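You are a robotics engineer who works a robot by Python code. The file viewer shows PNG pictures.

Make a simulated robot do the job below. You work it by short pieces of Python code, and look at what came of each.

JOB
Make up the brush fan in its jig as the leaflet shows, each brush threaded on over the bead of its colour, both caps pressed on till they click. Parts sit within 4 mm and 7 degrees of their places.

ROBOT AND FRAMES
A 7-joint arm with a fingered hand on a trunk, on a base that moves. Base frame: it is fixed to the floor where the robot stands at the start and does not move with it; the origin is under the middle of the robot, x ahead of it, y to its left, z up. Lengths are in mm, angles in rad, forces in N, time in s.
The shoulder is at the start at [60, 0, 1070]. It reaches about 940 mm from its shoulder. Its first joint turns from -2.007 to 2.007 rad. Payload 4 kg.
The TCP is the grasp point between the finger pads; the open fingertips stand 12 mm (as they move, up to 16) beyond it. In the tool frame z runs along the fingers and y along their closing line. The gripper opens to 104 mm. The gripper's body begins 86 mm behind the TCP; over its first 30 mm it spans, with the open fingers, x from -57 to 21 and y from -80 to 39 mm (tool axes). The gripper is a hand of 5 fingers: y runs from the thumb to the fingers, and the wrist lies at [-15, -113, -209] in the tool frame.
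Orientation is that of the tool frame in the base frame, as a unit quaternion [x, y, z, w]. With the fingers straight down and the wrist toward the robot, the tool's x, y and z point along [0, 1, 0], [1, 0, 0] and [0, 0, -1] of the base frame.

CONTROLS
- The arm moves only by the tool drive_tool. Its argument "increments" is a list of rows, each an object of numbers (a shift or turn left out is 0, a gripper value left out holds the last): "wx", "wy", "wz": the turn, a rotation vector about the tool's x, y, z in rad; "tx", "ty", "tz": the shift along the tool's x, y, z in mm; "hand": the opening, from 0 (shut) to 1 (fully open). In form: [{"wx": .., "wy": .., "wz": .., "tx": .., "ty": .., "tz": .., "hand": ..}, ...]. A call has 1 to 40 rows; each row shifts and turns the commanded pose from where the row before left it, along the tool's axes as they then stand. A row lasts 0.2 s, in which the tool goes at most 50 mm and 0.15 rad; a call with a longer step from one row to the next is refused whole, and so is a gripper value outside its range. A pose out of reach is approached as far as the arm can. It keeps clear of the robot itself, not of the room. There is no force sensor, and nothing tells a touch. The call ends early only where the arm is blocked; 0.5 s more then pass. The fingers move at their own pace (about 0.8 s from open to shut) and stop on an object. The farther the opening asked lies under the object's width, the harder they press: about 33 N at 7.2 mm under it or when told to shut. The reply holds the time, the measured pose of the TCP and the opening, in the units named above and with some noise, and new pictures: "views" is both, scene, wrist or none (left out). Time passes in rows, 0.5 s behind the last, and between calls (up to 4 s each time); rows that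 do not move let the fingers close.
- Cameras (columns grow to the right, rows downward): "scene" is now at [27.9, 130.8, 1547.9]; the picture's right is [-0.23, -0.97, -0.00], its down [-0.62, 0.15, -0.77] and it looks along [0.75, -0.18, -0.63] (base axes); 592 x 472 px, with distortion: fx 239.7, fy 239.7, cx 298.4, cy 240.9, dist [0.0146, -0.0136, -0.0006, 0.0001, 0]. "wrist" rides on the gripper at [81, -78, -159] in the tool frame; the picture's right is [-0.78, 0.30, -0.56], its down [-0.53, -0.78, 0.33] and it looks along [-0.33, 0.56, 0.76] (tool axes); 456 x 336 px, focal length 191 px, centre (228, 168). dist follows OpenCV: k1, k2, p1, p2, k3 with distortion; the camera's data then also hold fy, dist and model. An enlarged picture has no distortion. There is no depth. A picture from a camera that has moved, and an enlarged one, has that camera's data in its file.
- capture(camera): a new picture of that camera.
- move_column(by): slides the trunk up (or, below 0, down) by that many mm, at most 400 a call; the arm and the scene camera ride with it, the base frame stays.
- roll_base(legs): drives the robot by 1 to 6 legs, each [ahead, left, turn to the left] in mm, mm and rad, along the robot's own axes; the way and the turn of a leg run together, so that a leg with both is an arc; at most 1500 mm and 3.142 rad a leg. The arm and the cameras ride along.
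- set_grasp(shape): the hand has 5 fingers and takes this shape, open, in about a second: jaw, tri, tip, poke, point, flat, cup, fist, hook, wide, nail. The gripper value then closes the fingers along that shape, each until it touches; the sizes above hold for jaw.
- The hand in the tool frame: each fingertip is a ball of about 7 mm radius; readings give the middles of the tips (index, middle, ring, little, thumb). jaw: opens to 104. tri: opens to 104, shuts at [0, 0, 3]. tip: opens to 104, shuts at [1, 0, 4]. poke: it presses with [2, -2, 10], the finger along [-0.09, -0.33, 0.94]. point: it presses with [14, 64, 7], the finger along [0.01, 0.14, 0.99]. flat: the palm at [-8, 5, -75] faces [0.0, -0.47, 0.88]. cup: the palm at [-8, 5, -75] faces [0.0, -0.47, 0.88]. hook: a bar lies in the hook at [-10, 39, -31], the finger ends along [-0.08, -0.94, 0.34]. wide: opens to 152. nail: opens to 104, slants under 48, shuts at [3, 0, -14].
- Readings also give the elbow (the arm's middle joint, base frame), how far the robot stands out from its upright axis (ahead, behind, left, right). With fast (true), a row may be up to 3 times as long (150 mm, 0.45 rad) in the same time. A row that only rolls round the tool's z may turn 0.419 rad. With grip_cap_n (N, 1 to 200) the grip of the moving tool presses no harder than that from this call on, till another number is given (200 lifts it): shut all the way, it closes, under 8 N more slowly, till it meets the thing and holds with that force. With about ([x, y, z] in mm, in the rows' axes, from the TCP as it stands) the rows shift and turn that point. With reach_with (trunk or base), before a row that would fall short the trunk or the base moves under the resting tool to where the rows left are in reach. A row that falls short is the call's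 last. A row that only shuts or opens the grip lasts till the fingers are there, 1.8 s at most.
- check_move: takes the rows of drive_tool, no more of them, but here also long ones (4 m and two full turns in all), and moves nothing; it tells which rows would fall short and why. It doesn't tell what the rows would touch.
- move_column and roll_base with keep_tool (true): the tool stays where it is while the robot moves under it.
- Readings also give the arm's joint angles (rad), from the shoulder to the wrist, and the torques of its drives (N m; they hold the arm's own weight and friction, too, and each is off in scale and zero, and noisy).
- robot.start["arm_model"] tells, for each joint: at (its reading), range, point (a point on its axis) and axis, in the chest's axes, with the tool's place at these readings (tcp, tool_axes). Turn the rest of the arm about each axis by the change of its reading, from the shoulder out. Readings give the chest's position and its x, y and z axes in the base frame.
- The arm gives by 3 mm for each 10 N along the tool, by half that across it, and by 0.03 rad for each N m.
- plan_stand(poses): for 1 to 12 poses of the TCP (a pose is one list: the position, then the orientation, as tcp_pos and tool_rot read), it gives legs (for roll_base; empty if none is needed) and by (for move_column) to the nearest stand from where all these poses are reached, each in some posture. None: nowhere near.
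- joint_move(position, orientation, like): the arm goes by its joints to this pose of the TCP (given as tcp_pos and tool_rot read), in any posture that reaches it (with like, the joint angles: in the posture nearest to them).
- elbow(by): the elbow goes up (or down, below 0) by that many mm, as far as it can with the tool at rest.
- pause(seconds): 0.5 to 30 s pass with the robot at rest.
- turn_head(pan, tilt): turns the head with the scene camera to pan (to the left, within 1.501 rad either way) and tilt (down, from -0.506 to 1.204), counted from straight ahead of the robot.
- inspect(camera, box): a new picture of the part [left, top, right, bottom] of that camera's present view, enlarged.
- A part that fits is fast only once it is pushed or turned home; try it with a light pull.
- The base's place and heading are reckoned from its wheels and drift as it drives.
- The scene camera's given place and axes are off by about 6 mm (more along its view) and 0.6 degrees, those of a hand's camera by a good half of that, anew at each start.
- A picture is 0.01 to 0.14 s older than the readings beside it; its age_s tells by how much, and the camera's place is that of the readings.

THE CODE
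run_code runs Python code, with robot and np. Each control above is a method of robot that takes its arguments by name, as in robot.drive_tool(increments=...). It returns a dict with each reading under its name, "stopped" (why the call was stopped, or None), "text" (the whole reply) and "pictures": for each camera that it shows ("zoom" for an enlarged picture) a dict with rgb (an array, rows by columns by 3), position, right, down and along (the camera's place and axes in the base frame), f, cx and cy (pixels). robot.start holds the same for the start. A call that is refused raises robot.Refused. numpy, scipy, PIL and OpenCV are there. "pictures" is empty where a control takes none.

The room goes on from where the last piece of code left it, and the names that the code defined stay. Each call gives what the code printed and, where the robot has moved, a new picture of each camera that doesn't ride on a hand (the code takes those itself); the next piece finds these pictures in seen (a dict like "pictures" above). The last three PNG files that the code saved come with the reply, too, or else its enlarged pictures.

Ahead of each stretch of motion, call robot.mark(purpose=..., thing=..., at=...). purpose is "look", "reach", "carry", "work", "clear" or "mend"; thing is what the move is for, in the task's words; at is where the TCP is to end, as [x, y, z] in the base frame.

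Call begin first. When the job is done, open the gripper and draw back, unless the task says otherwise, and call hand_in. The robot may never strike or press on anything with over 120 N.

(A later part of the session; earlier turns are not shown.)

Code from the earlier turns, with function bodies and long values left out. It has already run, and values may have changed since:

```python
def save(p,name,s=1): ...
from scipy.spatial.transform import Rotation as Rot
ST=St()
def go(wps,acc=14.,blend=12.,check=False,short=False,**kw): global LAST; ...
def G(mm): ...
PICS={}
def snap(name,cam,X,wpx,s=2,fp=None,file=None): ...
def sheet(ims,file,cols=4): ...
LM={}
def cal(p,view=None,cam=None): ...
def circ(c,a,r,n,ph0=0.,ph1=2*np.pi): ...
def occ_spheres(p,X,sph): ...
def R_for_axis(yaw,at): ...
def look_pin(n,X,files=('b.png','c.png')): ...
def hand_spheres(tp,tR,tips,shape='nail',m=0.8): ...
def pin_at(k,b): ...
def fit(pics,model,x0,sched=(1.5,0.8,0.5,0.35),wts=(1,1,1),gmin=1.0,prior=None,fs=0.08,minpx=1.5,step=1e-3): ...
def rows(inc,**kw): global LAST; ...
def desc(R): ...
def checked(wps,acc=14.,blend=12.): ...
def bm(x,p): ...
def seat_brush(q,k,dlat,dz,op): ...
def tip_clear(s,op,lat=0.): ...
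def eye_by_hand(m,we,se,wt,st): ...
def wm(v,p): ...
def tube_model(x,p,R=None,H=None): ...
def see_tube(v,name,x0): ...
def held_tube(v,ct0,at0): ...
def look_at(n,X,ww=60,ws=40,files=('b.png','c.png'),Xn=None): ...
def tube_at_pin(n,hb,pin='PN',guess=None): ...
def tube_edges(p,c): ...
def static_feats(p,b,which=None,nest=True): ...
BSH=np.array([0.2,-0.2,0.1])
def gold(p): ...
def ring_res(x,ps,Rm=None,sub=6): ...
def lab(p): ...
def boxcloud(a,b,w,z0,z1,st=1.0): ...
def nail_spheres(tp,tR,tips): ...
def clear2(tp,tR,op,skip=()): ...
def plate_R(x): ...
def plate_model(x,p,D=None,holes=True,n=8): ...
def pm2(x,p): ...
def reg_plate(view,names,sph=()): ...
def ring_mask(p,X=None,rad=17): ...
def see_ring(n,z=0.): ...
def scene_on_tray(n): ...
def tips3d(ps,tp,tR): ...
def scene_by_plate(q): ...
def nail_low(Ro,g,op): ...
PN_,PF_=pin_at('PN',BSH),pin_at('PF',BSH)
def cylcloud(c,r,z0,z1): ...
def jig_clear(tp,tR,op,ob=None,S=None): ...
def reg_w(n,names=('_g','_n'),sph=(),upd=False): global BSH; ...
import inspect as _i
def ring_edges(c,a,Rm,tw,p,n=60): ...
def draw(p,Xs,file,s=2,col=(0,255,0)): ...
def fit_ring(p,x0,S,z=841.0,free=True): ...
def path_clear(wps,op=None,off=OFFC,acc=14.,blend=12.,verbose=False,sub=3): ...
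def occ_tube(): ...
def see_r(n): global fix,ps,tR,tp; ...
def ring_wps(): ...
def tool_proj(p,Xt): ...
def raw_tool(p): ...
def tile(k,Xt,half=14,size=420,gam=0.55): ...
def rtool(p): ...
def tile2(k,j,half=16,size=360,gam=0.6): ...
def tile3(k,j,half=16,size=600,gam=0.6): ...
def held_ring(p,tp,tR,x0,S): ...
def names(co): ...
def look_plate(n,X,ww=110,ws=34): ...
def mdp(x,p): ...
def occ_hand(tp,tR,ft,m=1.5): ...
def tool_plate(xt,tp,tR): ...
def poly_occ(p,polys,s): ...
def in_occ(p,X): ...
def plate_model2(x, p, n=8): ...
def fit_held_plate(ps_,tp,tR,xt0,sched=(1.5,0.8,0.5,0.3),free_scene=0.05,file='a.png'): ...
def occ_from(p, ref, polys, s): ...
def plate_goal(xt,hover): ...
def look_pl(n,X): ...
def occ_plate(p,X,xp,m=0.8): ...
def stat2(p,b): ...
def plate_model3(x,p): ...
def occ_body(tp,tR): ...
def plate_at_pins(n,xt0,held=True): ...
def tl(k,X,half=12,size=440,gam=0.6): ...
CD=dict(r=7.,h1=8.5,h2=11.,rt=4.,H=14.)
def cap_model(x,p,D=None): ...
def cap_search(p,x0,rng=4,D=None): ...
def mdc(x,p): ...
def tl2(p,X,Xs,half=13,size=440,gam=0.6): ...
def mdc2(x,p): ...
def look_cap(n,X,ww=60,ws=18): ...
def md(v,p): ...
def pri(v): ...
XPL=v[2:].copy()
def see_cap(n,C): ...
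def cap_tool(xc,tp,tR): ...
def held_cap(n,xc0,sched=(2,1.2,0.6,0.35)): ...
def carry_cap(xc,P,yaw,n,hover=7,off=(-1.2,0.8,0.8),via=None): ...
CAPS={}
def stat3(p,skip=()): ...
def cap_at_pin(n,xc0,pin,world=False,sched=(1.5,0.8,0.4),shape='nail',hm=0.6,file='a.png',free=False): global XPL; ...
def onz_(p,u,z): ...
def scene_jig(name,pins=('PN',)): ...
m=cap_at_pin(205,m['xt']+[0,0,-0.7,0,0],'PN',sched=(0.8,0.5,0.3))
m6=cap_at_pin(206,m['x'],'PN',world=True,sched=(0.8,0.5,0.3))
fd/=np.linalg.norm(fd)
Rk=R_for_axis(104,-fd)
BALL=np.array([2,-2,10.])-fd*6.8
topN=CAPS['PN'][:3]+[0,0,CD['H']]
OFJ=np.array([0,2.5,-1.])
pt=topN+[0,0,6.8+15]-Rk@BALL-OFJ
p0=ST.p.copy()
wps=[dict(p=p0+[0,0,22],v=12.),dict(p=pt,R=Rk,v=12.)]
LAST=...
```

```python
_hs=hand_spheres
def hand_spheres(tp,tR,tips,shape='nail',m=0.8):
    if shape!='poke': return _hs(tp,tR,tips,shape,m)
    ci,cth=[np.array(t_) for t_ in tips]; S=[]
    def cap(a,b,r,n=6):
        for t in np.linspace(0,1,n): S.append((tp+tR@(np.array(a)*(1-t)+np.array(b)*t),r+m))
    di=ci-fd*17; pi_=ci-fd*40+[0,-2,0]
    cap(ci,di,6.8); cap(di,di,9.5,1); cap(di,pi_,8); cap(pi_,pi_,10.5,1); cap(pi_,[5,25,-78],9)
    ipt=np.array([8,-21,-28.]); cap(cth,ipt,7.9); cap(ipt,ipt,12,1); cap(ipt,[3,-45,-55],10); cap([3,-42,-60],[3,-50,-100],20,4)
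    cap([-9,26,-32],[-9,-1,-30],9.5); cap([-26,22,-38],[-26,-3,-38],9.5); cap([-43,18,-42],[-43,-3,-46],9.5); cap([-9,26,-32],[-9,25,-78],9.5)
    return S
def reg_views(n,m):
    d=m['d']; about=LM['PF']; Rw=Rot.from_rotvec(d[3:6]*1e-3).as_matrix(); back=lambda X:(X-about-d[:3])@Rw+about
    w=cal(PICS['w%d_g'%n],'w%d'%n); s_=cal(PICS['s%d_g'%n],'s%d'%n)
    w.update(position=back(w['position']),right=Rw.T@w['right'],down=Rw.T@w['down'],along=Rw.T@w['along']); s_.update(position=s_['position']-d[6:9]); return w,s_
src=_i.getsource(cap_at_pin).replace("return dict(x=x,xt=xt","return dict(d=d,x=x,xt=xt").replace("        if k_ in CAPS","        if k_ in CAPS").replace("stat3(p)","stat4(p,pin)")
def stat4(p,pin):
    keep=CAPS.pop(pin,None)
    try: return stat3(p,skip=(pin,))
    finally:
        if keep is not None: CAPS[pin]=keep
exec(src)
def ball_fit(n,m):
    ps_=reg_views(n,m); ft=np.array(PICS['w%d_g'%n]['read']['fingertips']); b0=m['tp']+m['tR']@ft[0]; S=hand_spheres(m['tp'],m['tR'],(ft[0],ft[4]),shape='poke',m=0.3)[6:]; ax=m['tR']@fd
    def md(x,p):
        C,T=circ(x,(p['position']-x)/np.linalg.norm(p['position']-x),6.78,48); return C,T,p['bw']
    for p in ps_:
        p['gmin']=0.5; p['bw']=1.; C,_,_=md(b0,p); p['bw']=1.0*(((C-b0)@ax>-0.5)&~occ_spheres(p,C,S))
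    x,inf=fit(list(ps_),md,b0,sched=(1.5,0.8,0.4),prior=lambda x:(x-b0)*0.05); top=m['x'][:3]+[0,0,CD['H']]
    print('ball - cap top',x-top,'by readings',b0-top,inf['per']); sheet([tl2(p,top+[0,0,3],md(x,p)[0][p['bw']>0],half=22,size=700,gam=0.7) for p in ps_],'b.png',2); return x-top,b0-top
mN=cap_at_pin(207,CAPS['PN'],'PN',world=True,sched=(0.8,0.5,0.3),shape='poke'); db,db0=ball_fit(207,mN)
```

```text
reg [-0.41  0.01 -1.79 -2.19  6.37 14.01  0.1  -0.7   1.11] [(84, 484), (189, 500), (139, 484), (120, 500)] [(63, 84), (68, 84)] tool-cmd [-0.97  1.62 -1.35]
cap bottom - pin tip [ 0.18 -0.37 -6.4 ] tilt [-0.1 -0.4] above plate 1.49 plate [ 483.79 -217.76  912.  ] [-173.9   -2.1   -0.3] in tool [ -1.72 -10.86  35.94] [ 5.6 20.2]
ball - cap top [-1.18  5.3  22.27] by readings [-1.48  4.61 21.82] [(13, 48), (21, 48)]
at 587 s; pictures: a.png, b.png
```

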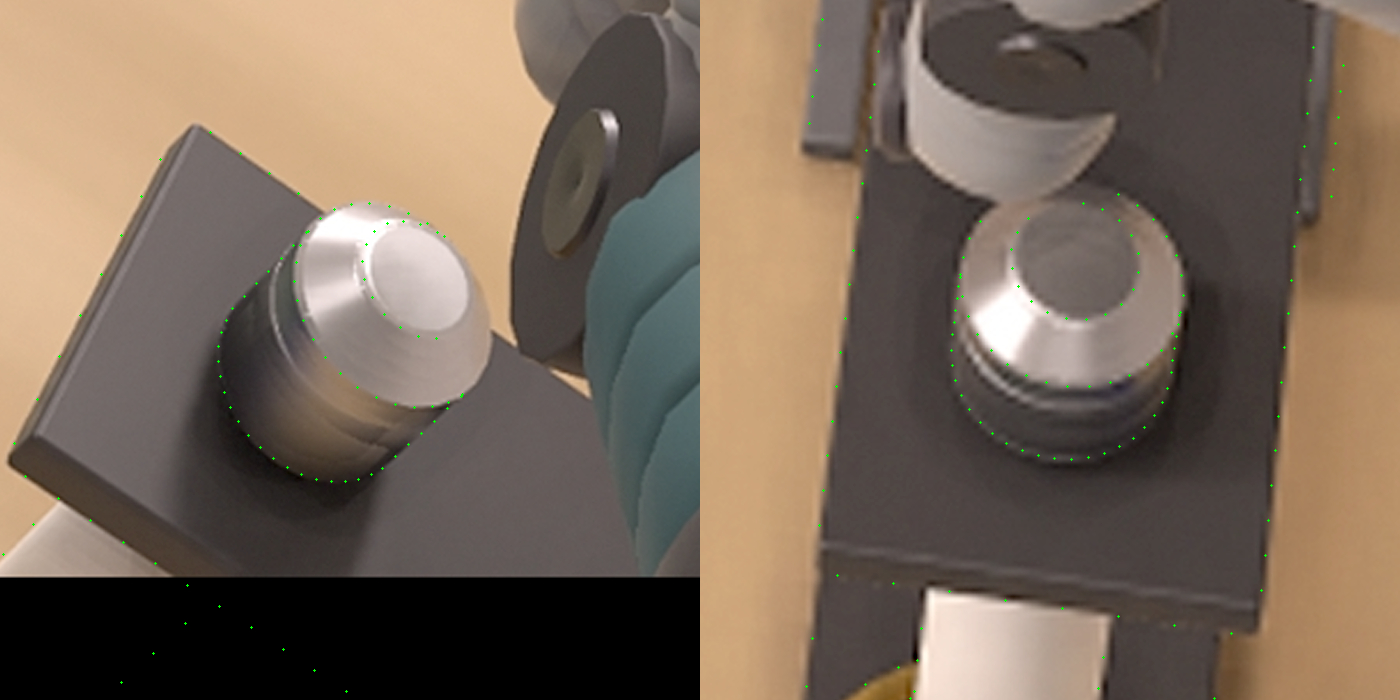

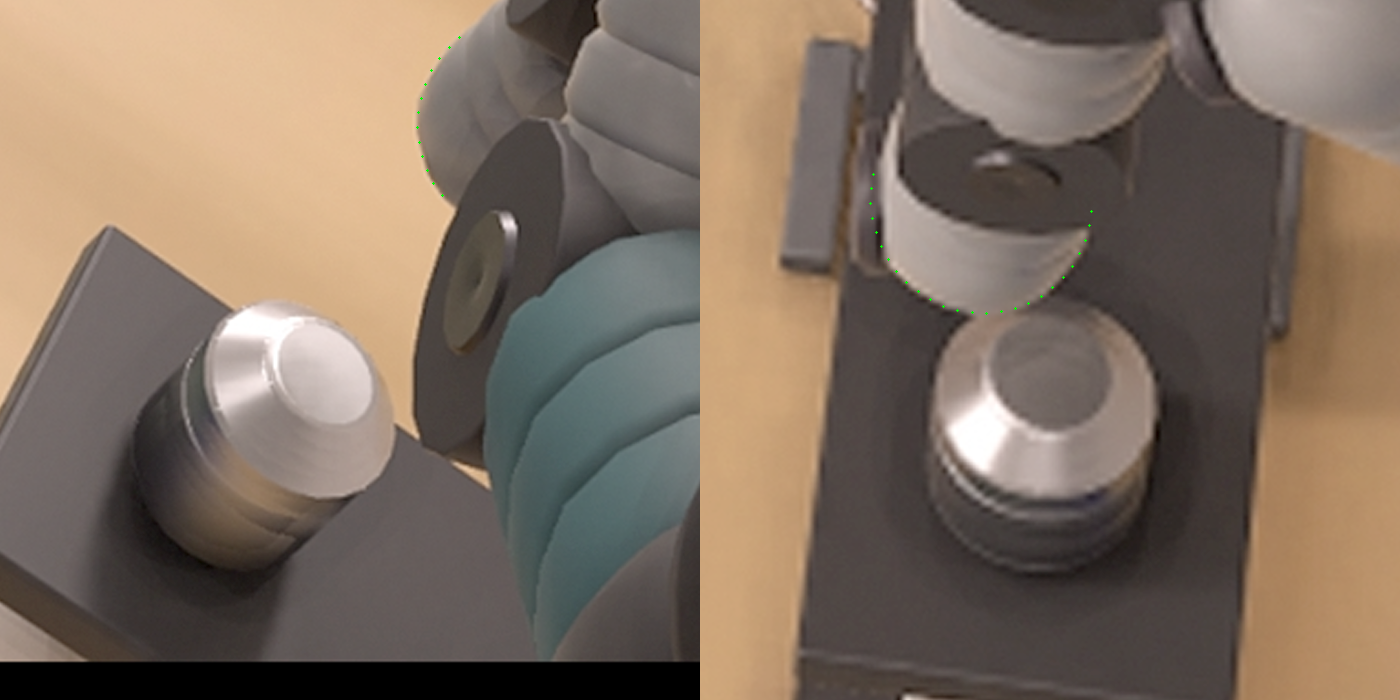

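```python
fd=np.array([-0.05,-0.235,0.97]); fd/=np.linalg.norm(fd); Rk=R_for_axis(104,-fd)
top=mN['x'][:3]+[0,0,CD['H']]; BALL=mN['tR'].T@(top+db-mN['tp']); print(BALL)
Rt=Rk@ST.R.T@mN['tR']; p1=ST.p+(top+[0,-0.4,6.8+2.5]-Rt@BALL)-mN['tp']; print(p1-ST.p,desc(Rt))
go(dict(p=p1,R=Rk,v=5.))
look_pin(208,topN+[0,0,2]); mN=cap_at_pin(208,CAPS['PN'],'PN',world=True,sched=(0.8,0.5,0.3),shape='poke'); db,db0=ball_fit(208,mN); print(LAST['joint torques'])
```

```text
[1.17 6.22 4.54]
[  0.94  -5.53 -12.19] (103.62846031441318, array([  2.96, -14.06,  -0.72]))
t 588.9 tcp [ 462.8 -225.7  940.5] err [-0.63  3.18 -0.59] rot err(mrad) [ 2. 12.  9.] gap 0.2 stopped None
   tips [1.4, 0.6, 3.3] [5.8, -3.5, -41.3] q [0.922, 1.194, 1.499, 2.087, -0.424, 0.799, -1.129] chest [125.1, -423.8, 1069.4]
reg [ 0.17  0.31 -0.85 -5.41  4.01 13.88 -0.06 -0.77  1.45] [(59, 484), (190, 500), (124, 484), (121, 500)] [(23, 84), (66, 84)] tool-cmd [-0.98  1.86 -0.55]
cap bottom - pin tip [ 0.03 -0.37 -6.55] tilt [ 0.8 -0.3] above plate 1.44 plate [ 483.78 -217.72  911.87] [-173.8   -2.2   -0.7] in tool [-0.04  0.63 27.28] [ 2.5 14.1]
ball - cap top [ 0.91 -5.56  9.91] by readings [ 1.31 -5.79 10.1 ] [(10, 48), (22, 48)]
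[0.17, -9.28, 8.16, -1.65, 0.74, -0.28, 0.1]
at 589 s; pictures: scene, c.png, a.png, b.png
```

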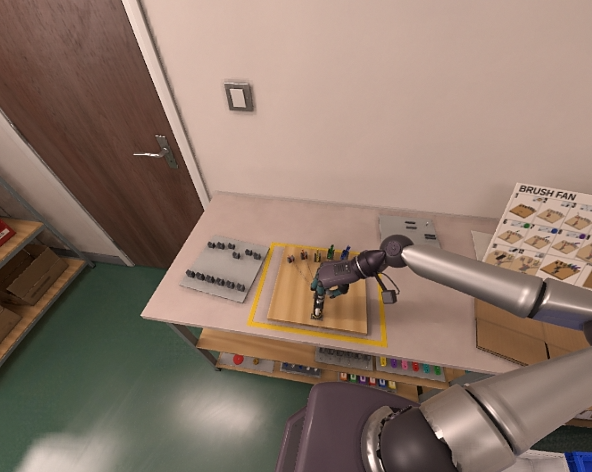

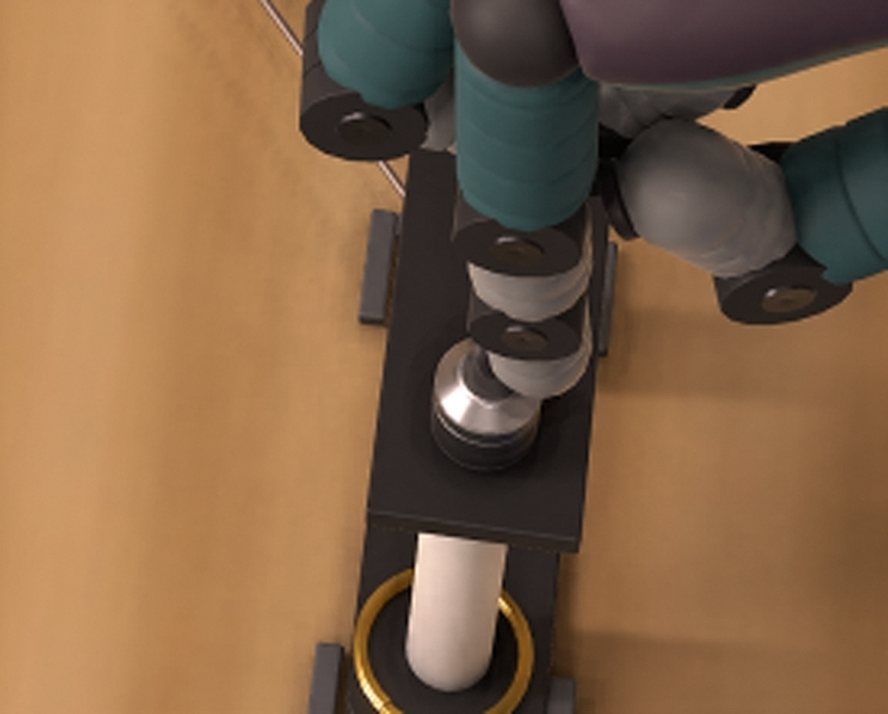

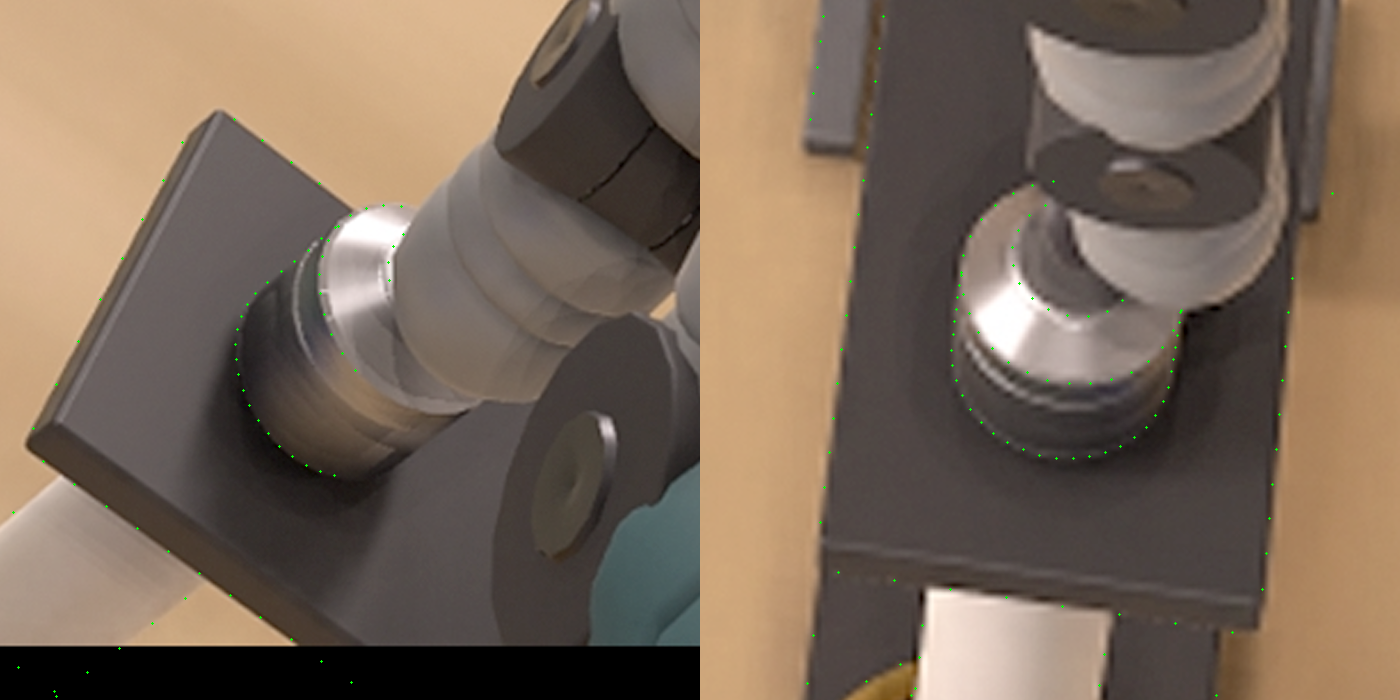

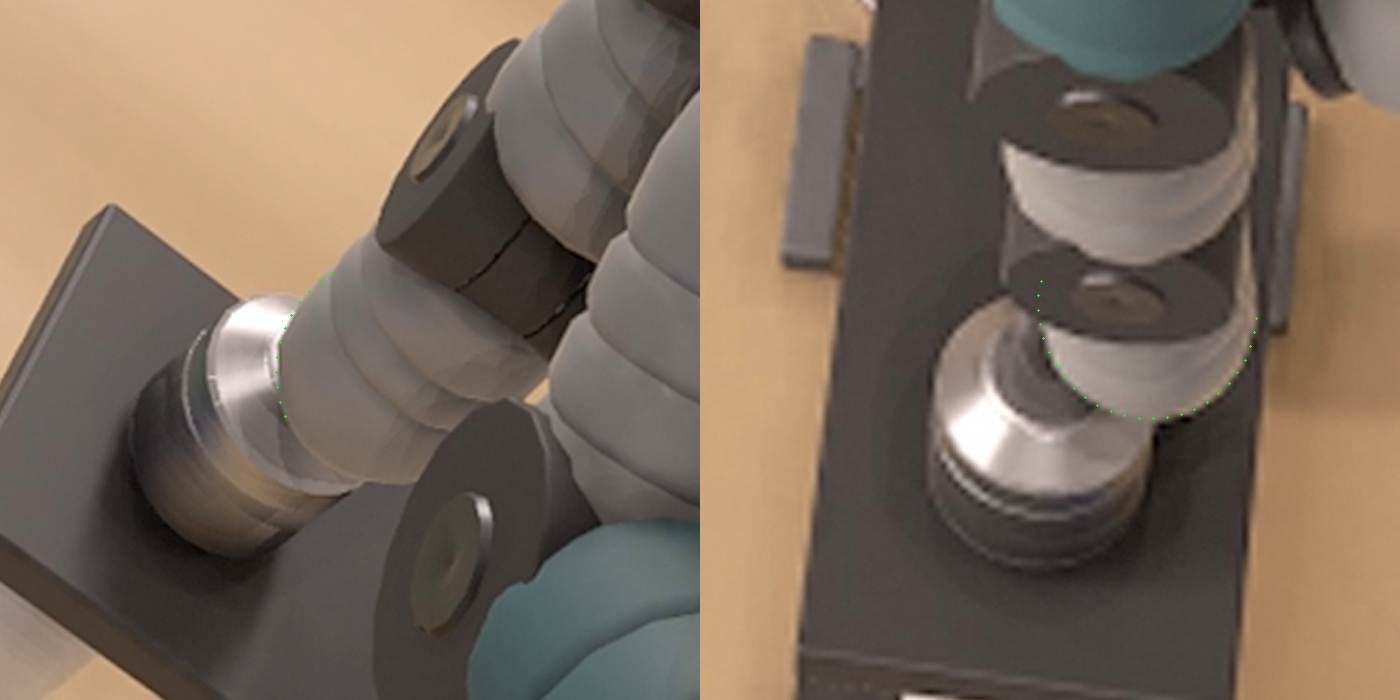

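```python
fd=np.array([-0.06,-0.30,0.95]); fd/=np.linalg.norm(fd); Rk=R_for_axis(104,-fd)
top=mN['x'][:3]+[0,0,CD['H']]; BALL=mN['tR'].T@(top+db-mN['tp']); print(BALL)
Rt=Rk@ST.R.T@mN['tR']; p1=ST.p+(top+[0,-0.3,6.8+2.0]-Rt@BALL)-mN['tp']; print(p1-ST.p,desc(Rt))
go(dict(p=p1,R=Rk,v=3.))
look_pin(209,topN+[0,0,2]); mN=cap_at_pin(209,CAPS['PN'],'PN',world=True,sched=(0.6,0.4,0.3),shape='poke'); db,db0=ball_fit(209,mN); print(LAST['joint torques'])
```

```text
[1.72 0.87 3.59]
[-0.82  5.07 -1.25] (103.62638289622946, array([  4.1 , -18.09,  -1.28]))
t 590.8 tcp [ 462.6 -220.8  939.4] err [-0.    3.02 -0.44] rot err(mrad) [-2.  2.  6.] gap 0.2 stopped None
   tips [1.4, 0.6, 3.3] [5.8, -3.5, -41.3] q [0.929, 1.251, 1.492, 2.086, -0.415, 0.791, -1.161] chest [125.1, -423.9, 1069.4]
reg [ 0.16  1.38  0.58 -4.01  5.53 13.48  0.12 -0.65  1.18] [(60, 484), (197, 500), (134, 484), (132, 500)] [(26, 84), (60, 84)] tool-cmd [-0.59  1.56 -0.76]
cap bottom - pin tip [ 0.09 -0.41 -6.56] tilt [ 0.3 -0. ] above plate 1.45 plate [ 483.78 -217.74  911.85] [-173.8   -2.2   -0.9] in tool [ 0.72 -5.17 24.47] [ 3.1 18.3]
ball - cap top [ 0.43 -0.42  8.46] by readings [ 0.77 -0.81  8.75] [(9, 48), (17, 48)]
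[0.37, -8.95, 8.48, -1.45, 0.93, -0.28, 0.0]
at 591 s; pictures: scene, c.png, a.png, b.png
```

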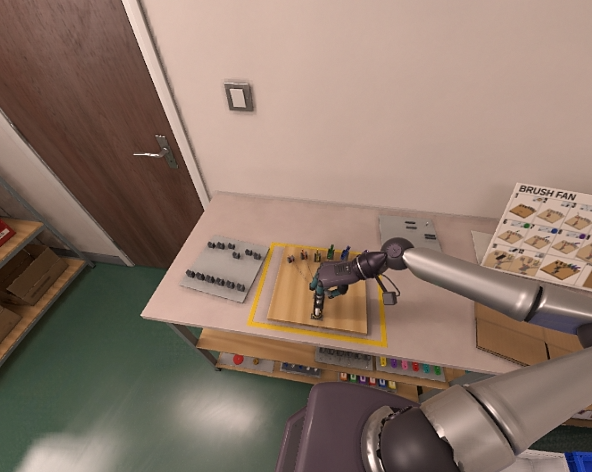

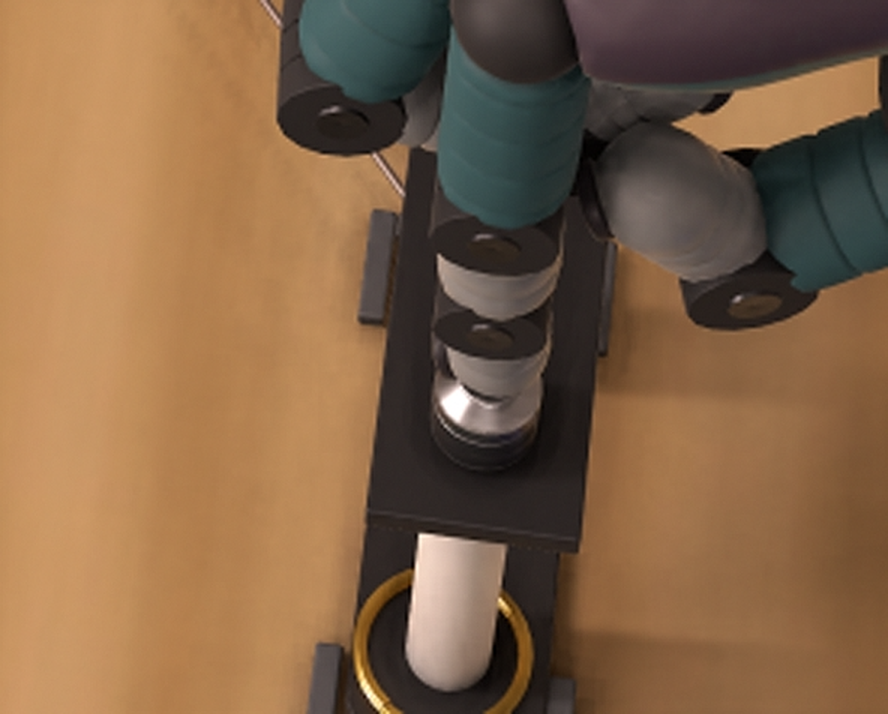

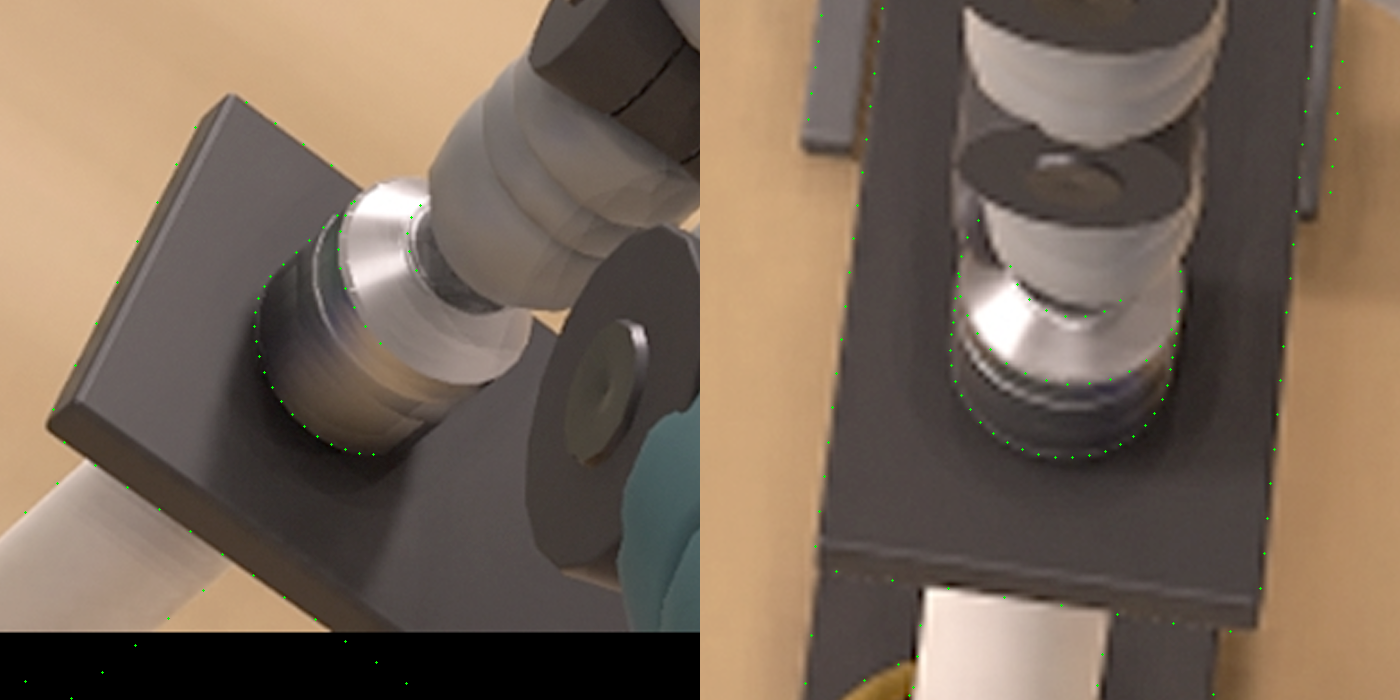

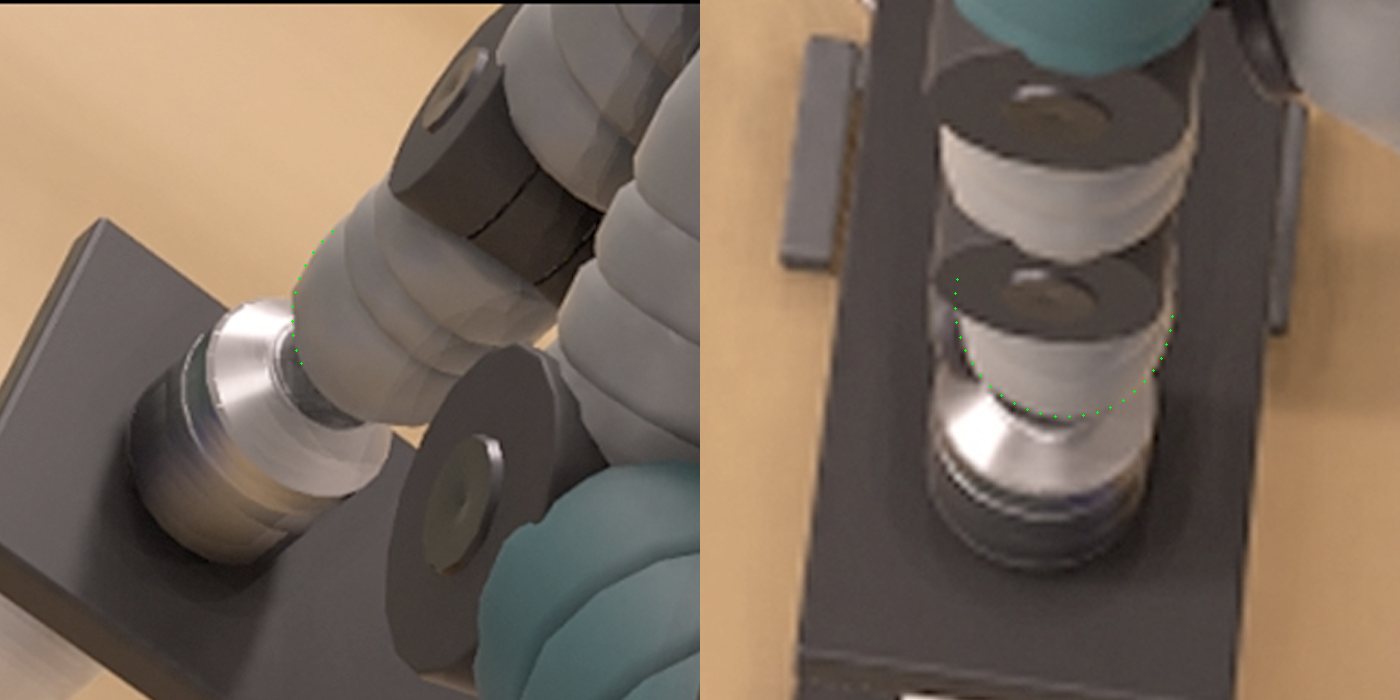

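```python
robot.mark(purpose='work',thing='second cap, press till it clicks',at=[round(float(v),1) for v in mN['tp']+[0,0,-5]])
PH=ST.p.copy(); hz=Rk[:,2].copy(); hz[2]=0; hz/=np.linalg.norm(hz)
go([dict(p=PH+[-0.3,0.2,-3],v=2.),dict(p=PH+[-0.3,0.2,-12]+hz*0.8,v=2.)],blend=0.3)
look_pin(210,topN+[0,0,0]); m=cap_at_pin(210,CAPS['PN']+[0,0,-0.6,0,0],'PN',world=True,sched=(1.0,0.6,0.4,0.3),shape='poke'); db,db0=ball_fit(210,m); print(LAST['joint torques'],LAST['fingertips'][0])
```

```text
t 592.6 tcp [ 462.1 -219.5  932.6] err [0.14 3.4  4.76] rot err(mrad) [5. 7. 7.] gap 0.2 stopped None
   tips [1.6, -0.2, 3.1] [5.8, -3.5, -41.3] q [0.922, 1.264, 1.475, 2.086, -0.422, 0.777, -1.171] chest [124.5, -424.8, 1070.7]
reg [ 0.2  -0.03 -1.11 -5.56  2.7  14.71  0.15 -0.79  1.25] [(39, 484), (183, 500), (131, 484), (132, 500)] [(16, 84), (48, 84)] tool-cmd [0.03 2.08 5.26]
cap bottom - pin tip [ 0.03 -0.24 -7.9 ] tilt [-0.5 -1.2] above plate 0.16 plate [ 483.74 -217.83  911.79] [-173.7   -2.2   -0.9] in tool [ 1.33 -5.05 19.68] [ 4.2 17.6]
ball - cap top [ 0.33 -0.71  4.4 ] by readings [ 0.81 -0.37  4.07] [(9, 48), (10, 48)]
[1.06, -8.98, 1.9, -0.47, -1.45, 0.39, -0.3] [1.6, -0.2, 3.1]
at 593 s; pictures: scene, c.png, a.png, b.png
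```

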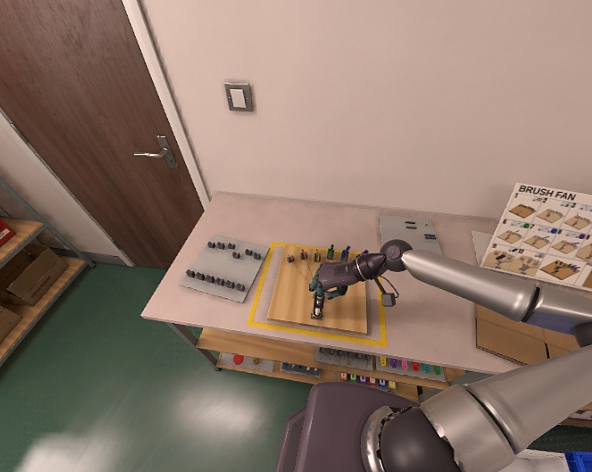

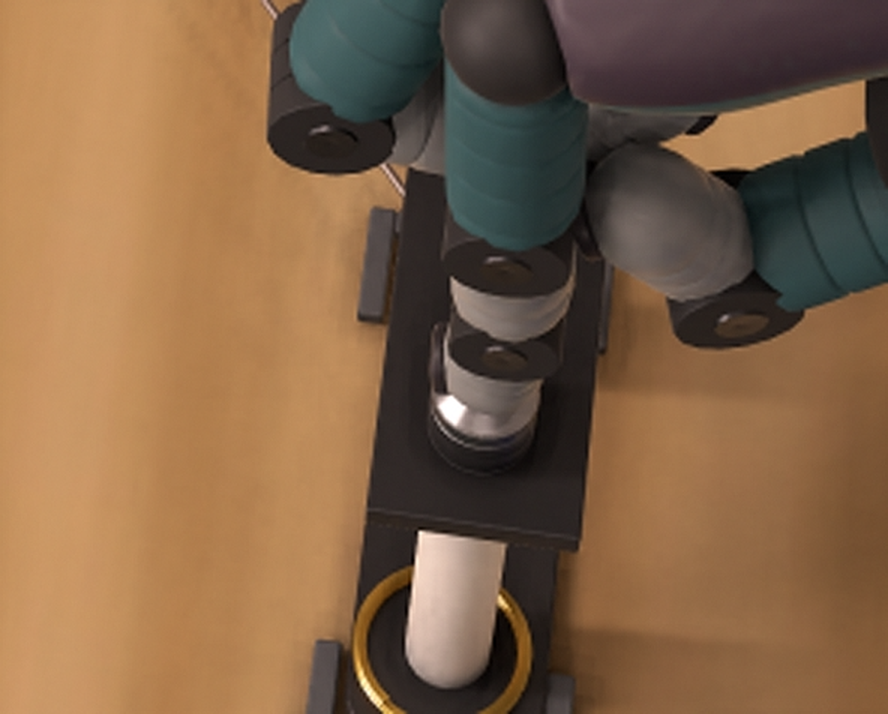

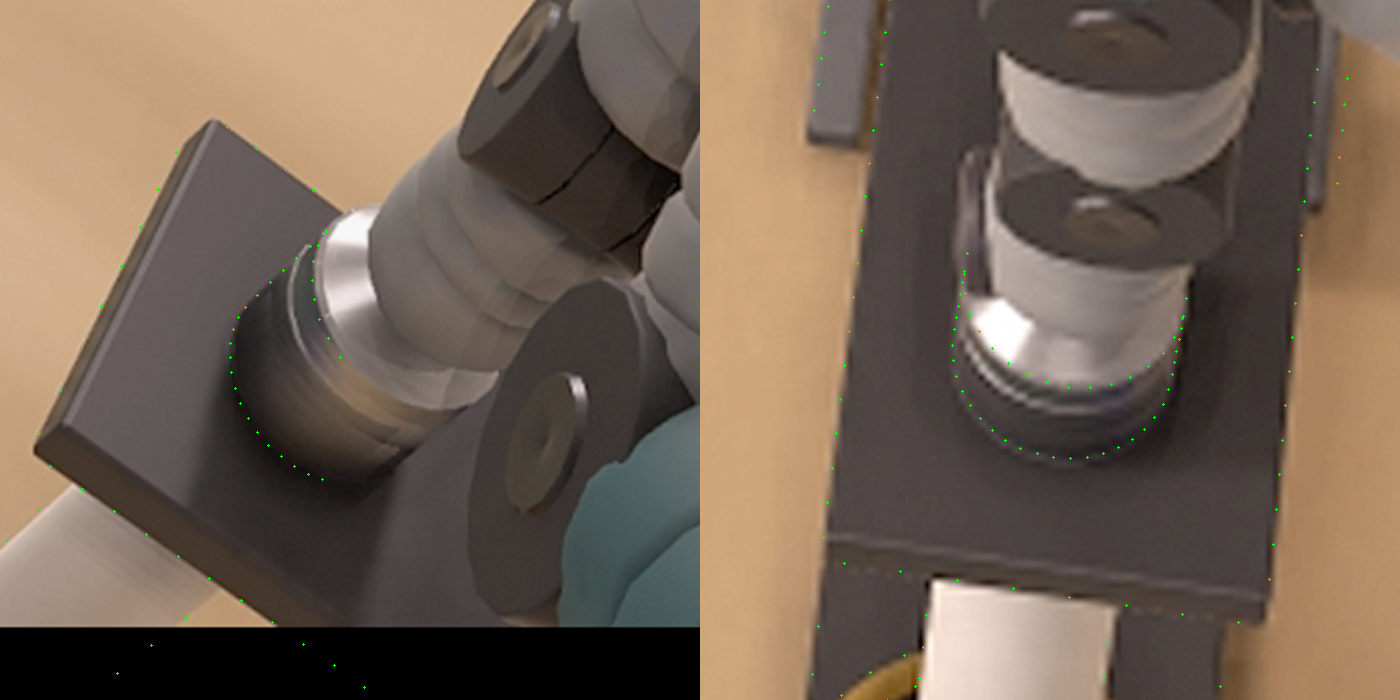

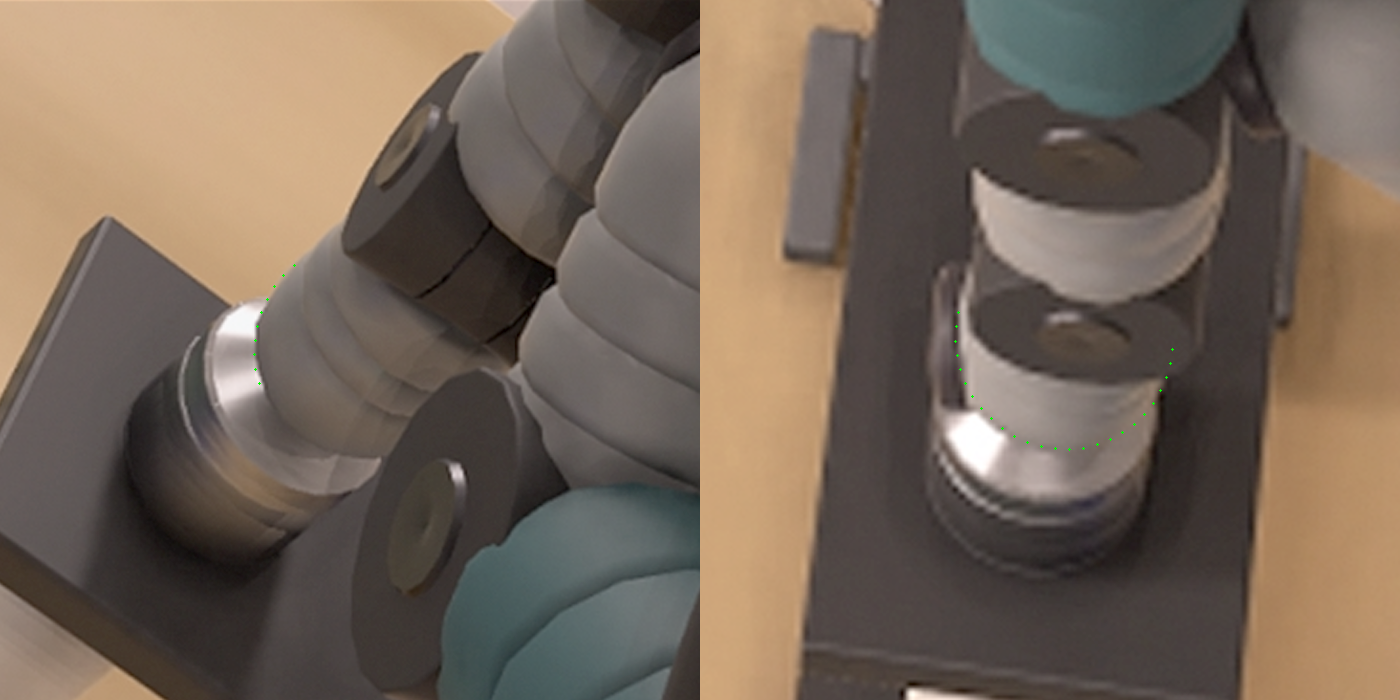

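```python
go(dict(p=ST.p+[0,0,-3.5]+hz*0.5,v=1.8)); print(LAST['joint torques'])
dxy=np.r_[(PF_-PN_)[:2],0]; PH2=PH+dxy+[-0.6,0.2,0.9]; topF=CAPS['PF'][:3]+[0,0,CD['H']]
robot.mark(purpose='reach',thing='first cap, to press it',at=[round(float(v),1) for v in PH2+[-0.6,1.6,-2]])
go([dict(p=PH+[0,0,5],v=7.),dict(p=PH2+[-8,-1,6],v=14.),dict(p=PH2,v=5.)],blend=3)
CAPS['PN']=np.r_[m['x'][:3],0,0]
look_pin(211,topF+[0,0,2]); snap('w211_o','wrist',topN+[0,0,-6],60); snap('s211_o','scene',topN+[0,0,-6],40)
mF=cap_at_pin(211,CAPS['PF'],'PF',world=True,sched=(0.8,0.5,0.3),shape='poke'); db,db0=ball_fit(211,mF); print(LAST['joint torques'])
def other_cap(n,m,pin,suffix='_o',file='c.png'):
    d=m['d']; about=LM['PF']; Rw=Rot.from_rotvec(d[3:6]*1e-3).as_matrix(); back=lambda X:(X-about-d[:3])@Rw+about
    w=cal(PICS['w%d%s'%(n,suffix)],'w%d'%n); s_=cal(PICS['s%d%s'%(n,suffix)],'s%d'%n)
    w.update(position=back(w['position']),right=Rw.T@w['right'],down=Rw.T@w['down'],along=Rw.T@w['along'],gmin=0.4); s_.update(position=s_['position']-d[6:9],gmin=0.4); best=None
    for dz in (0,0.7,1.4):
        x,inf=fit([w,s_],lambda x,p:cap_model(x,p),CAPS[pin][:3]+[0,0,dz],sched=(1.0,0.6,0.4,0.3))
        if best is None or inf['score']>best[1]['score']: best=(x,inf)
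    x,inf=best; zpl=(XPL[:3]+plate_R(XPL)@[25 if pin=='PN' else -25,0,0])[2]; print(pin,'cap bottom - pin tip',x-pin_at(pin,BSH),'above plate',round(x[2]-zpl,2),inf['per'])
    sheet([tl2(p,x+[0,0,5],cap_model(x,p)[0][cap_model(x,p)[2]>0],half=18,size=600,gam=0.6) for p in (w,s_)],file,2); return x
xo=other_cap(211,mF,'PN')
```

```text
t 593.4 tcp [ 461.4 -218.8  933. ] err [-0.34  3.65  8.66] rot err(mrad) [5. 7. 7.] gap 0.2 stopped None
   tips [3.0, -0.8, 2.8] [5.8, -3.5, -41.3] q [0.918, 1.265, 1.473, 2.084, -0.424, 0.773, -1.171] chest [124.3, -425.0, 1070.8]
[-0.13, -8.86, -1.7, -0.17, -2.4, 0.61, -0.44]
t 595.5 tcp [ 511.4 -214.4  939.4] err [-0.19  3.96 -1.34] rot err(mrad) [-0.  4.  7.] gap 0.2 stopped None
   tips [1.6, 0.6, 3.1] [5.8, -3.5, -41.3] q [0.84, 1.278, 1.468, 1.915, -0.407, 0.873, -1.194] chest [125.2, -423.8, 1070.2]
reg [-0.12 -0.19  0.57 -5.1   1.91 12.57 -0.29 -0.41  2.03] [(66, 500), (146, 500), (221, 500), (233, 500)] [(26, 84), (62, 84)] tool-cmd [ 0.09  2.47 -1.18]
cap bottom - pin tip [-0.23 -0.25 -7.32] tilt [0.7 0.3] above plate 2.93 plate [ 483.94 -217.16  911.63] [-174.2   -2.4   -0.3] in tool [ 1.1  -6.39 25.44] [ 3.  18.6]
ball - cap top [ 0.55  0.02 10.41] by readings [ 0.98  0.03 10.21] [(10, 48), (19, 48)]
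[-0.36, -9.84, 9.32, -1.81, 0.86, -0.12, 0.01]
PN cap bottom - pin tip [ 0.13 -0.34 -7.85] above plate 0.3 [(71, 84), (78, 84)]
at 596 s; pictures: scene, a.png, b.png, c.png
```

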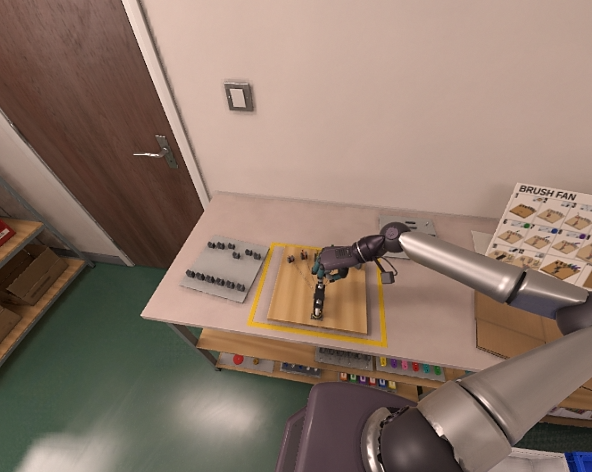

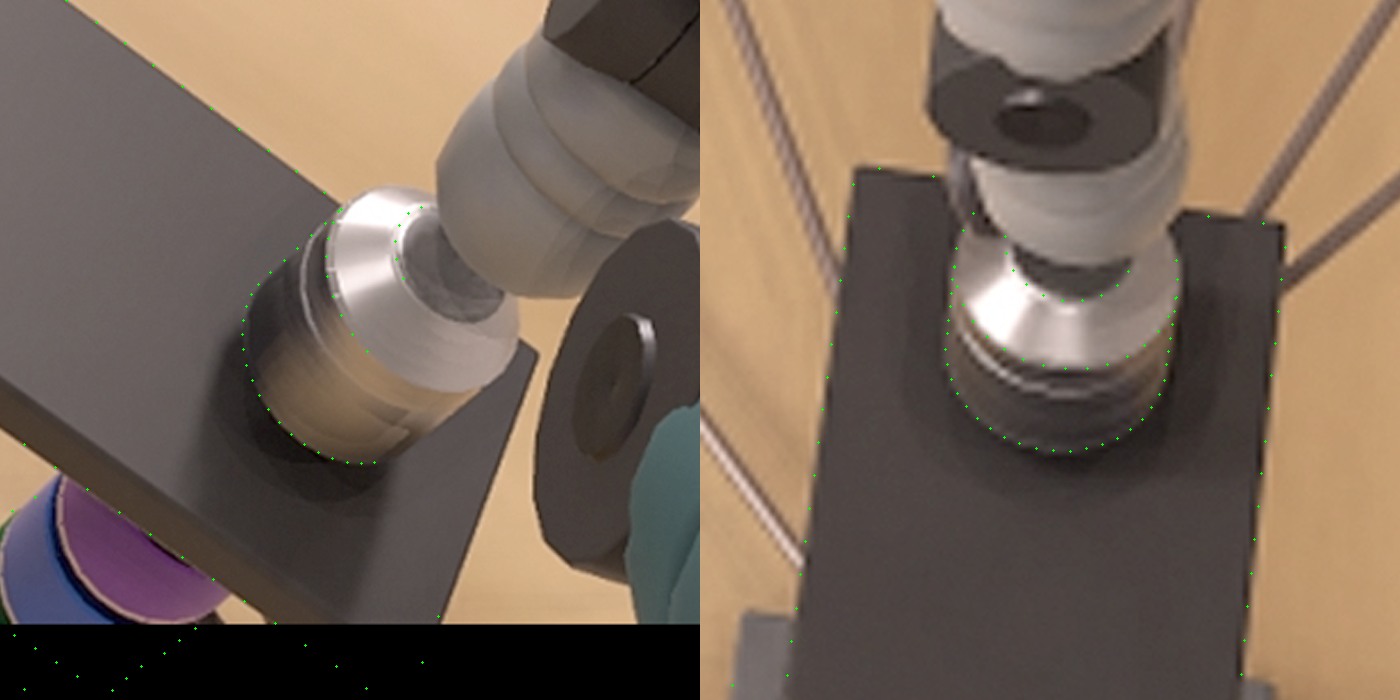

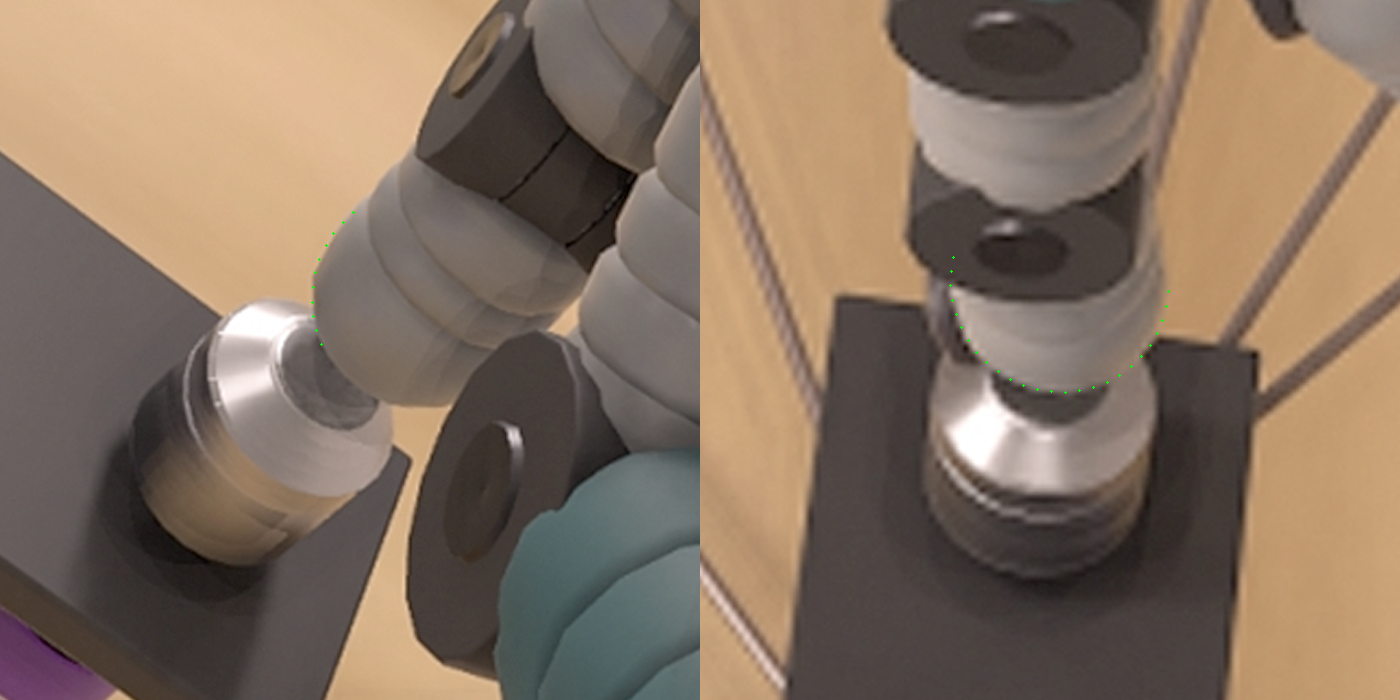

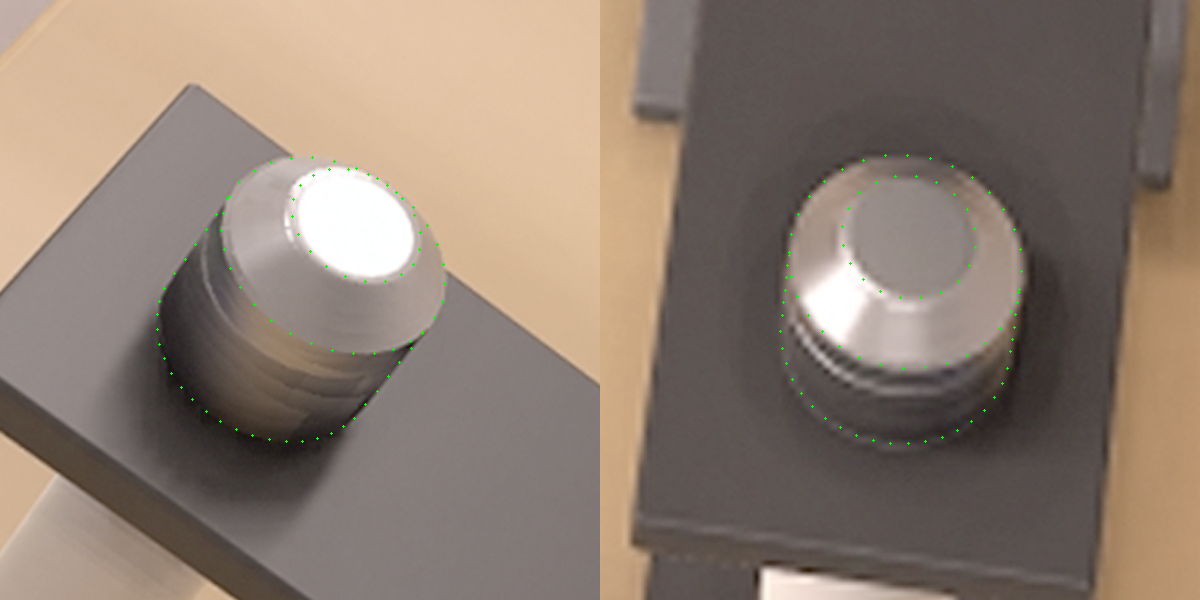

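```python
CAPS['PN']=np.r_[xo,0,0]
robot.mark(purpose='work',thing='first cap, press till it clicks',at=[round(float(v),1) for v in mF['tp']+[0,0,-7]])
PH=ST.p.copy()
go([dict(p=PH+[-0.4,-0.2,-4],v=2.5),dict(p=PH+[-0.4,-0.2,-16.5]+hz*1.2,v=2.)],blend=0.3)
look_pin(212,topF+[0,0,2]); m=cap_at_pin(212,np.r_[mF['x'][:3]+[0,0,-0.7],0,0],'PF',world=True,sched=(1.0,0.6,0.4,0.3),shape='poke'); print(LAST['joint torques'],LAST['fingertips'][0])
sheet([tl2(cal(PICS[k],None),topF+[0,0,-7],np.array([topF+[0,0,100]]),half=20,size=600) for k in ('s211_g','s212_g')],'b.png',2)
```

```text
t 597.4 tcp [ 511.7 -214.7  933.9] err [1.04 2.78 9.66] rot err(mrad) [10.  6.  4.] gap 0.2 stopped None
   tips [1.5, -0.3, 3.0] [5.8, -3.5, -41.3] q [0.836, 1.293, 1.452, 1.916, -0.414, 0.859, -1.208] chest [124.4, -424.1, 1071.0]
reg [ 0.21 -0.15 -0.79 -1.96  1.78 14.05 -0.22 -0.61  2.13] [(48, 500), (131, 500), (252, 500), (249, 500)] [(15, 84), (50, 84)] tool-cmd [0.67 2.54 8.93]
cap bottom - pin tip [-0.43 -0.37 -7.3 ] tilt [ 2.1 -0.6] above plate 3.07 plate [ 484.05 -217.33  911.65] [-174.1   -2.7   -0.4] in tool [ 1.68 -5.54 19.  ] [ 1.6 17.5]
[-0.02, -8.72, -3.38, 1.11, -2.74, 1.07, -0.38] [1.5, -0.3, 3.0]
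at 597 s; pictures: scene, c.png, a.png, b.png
```

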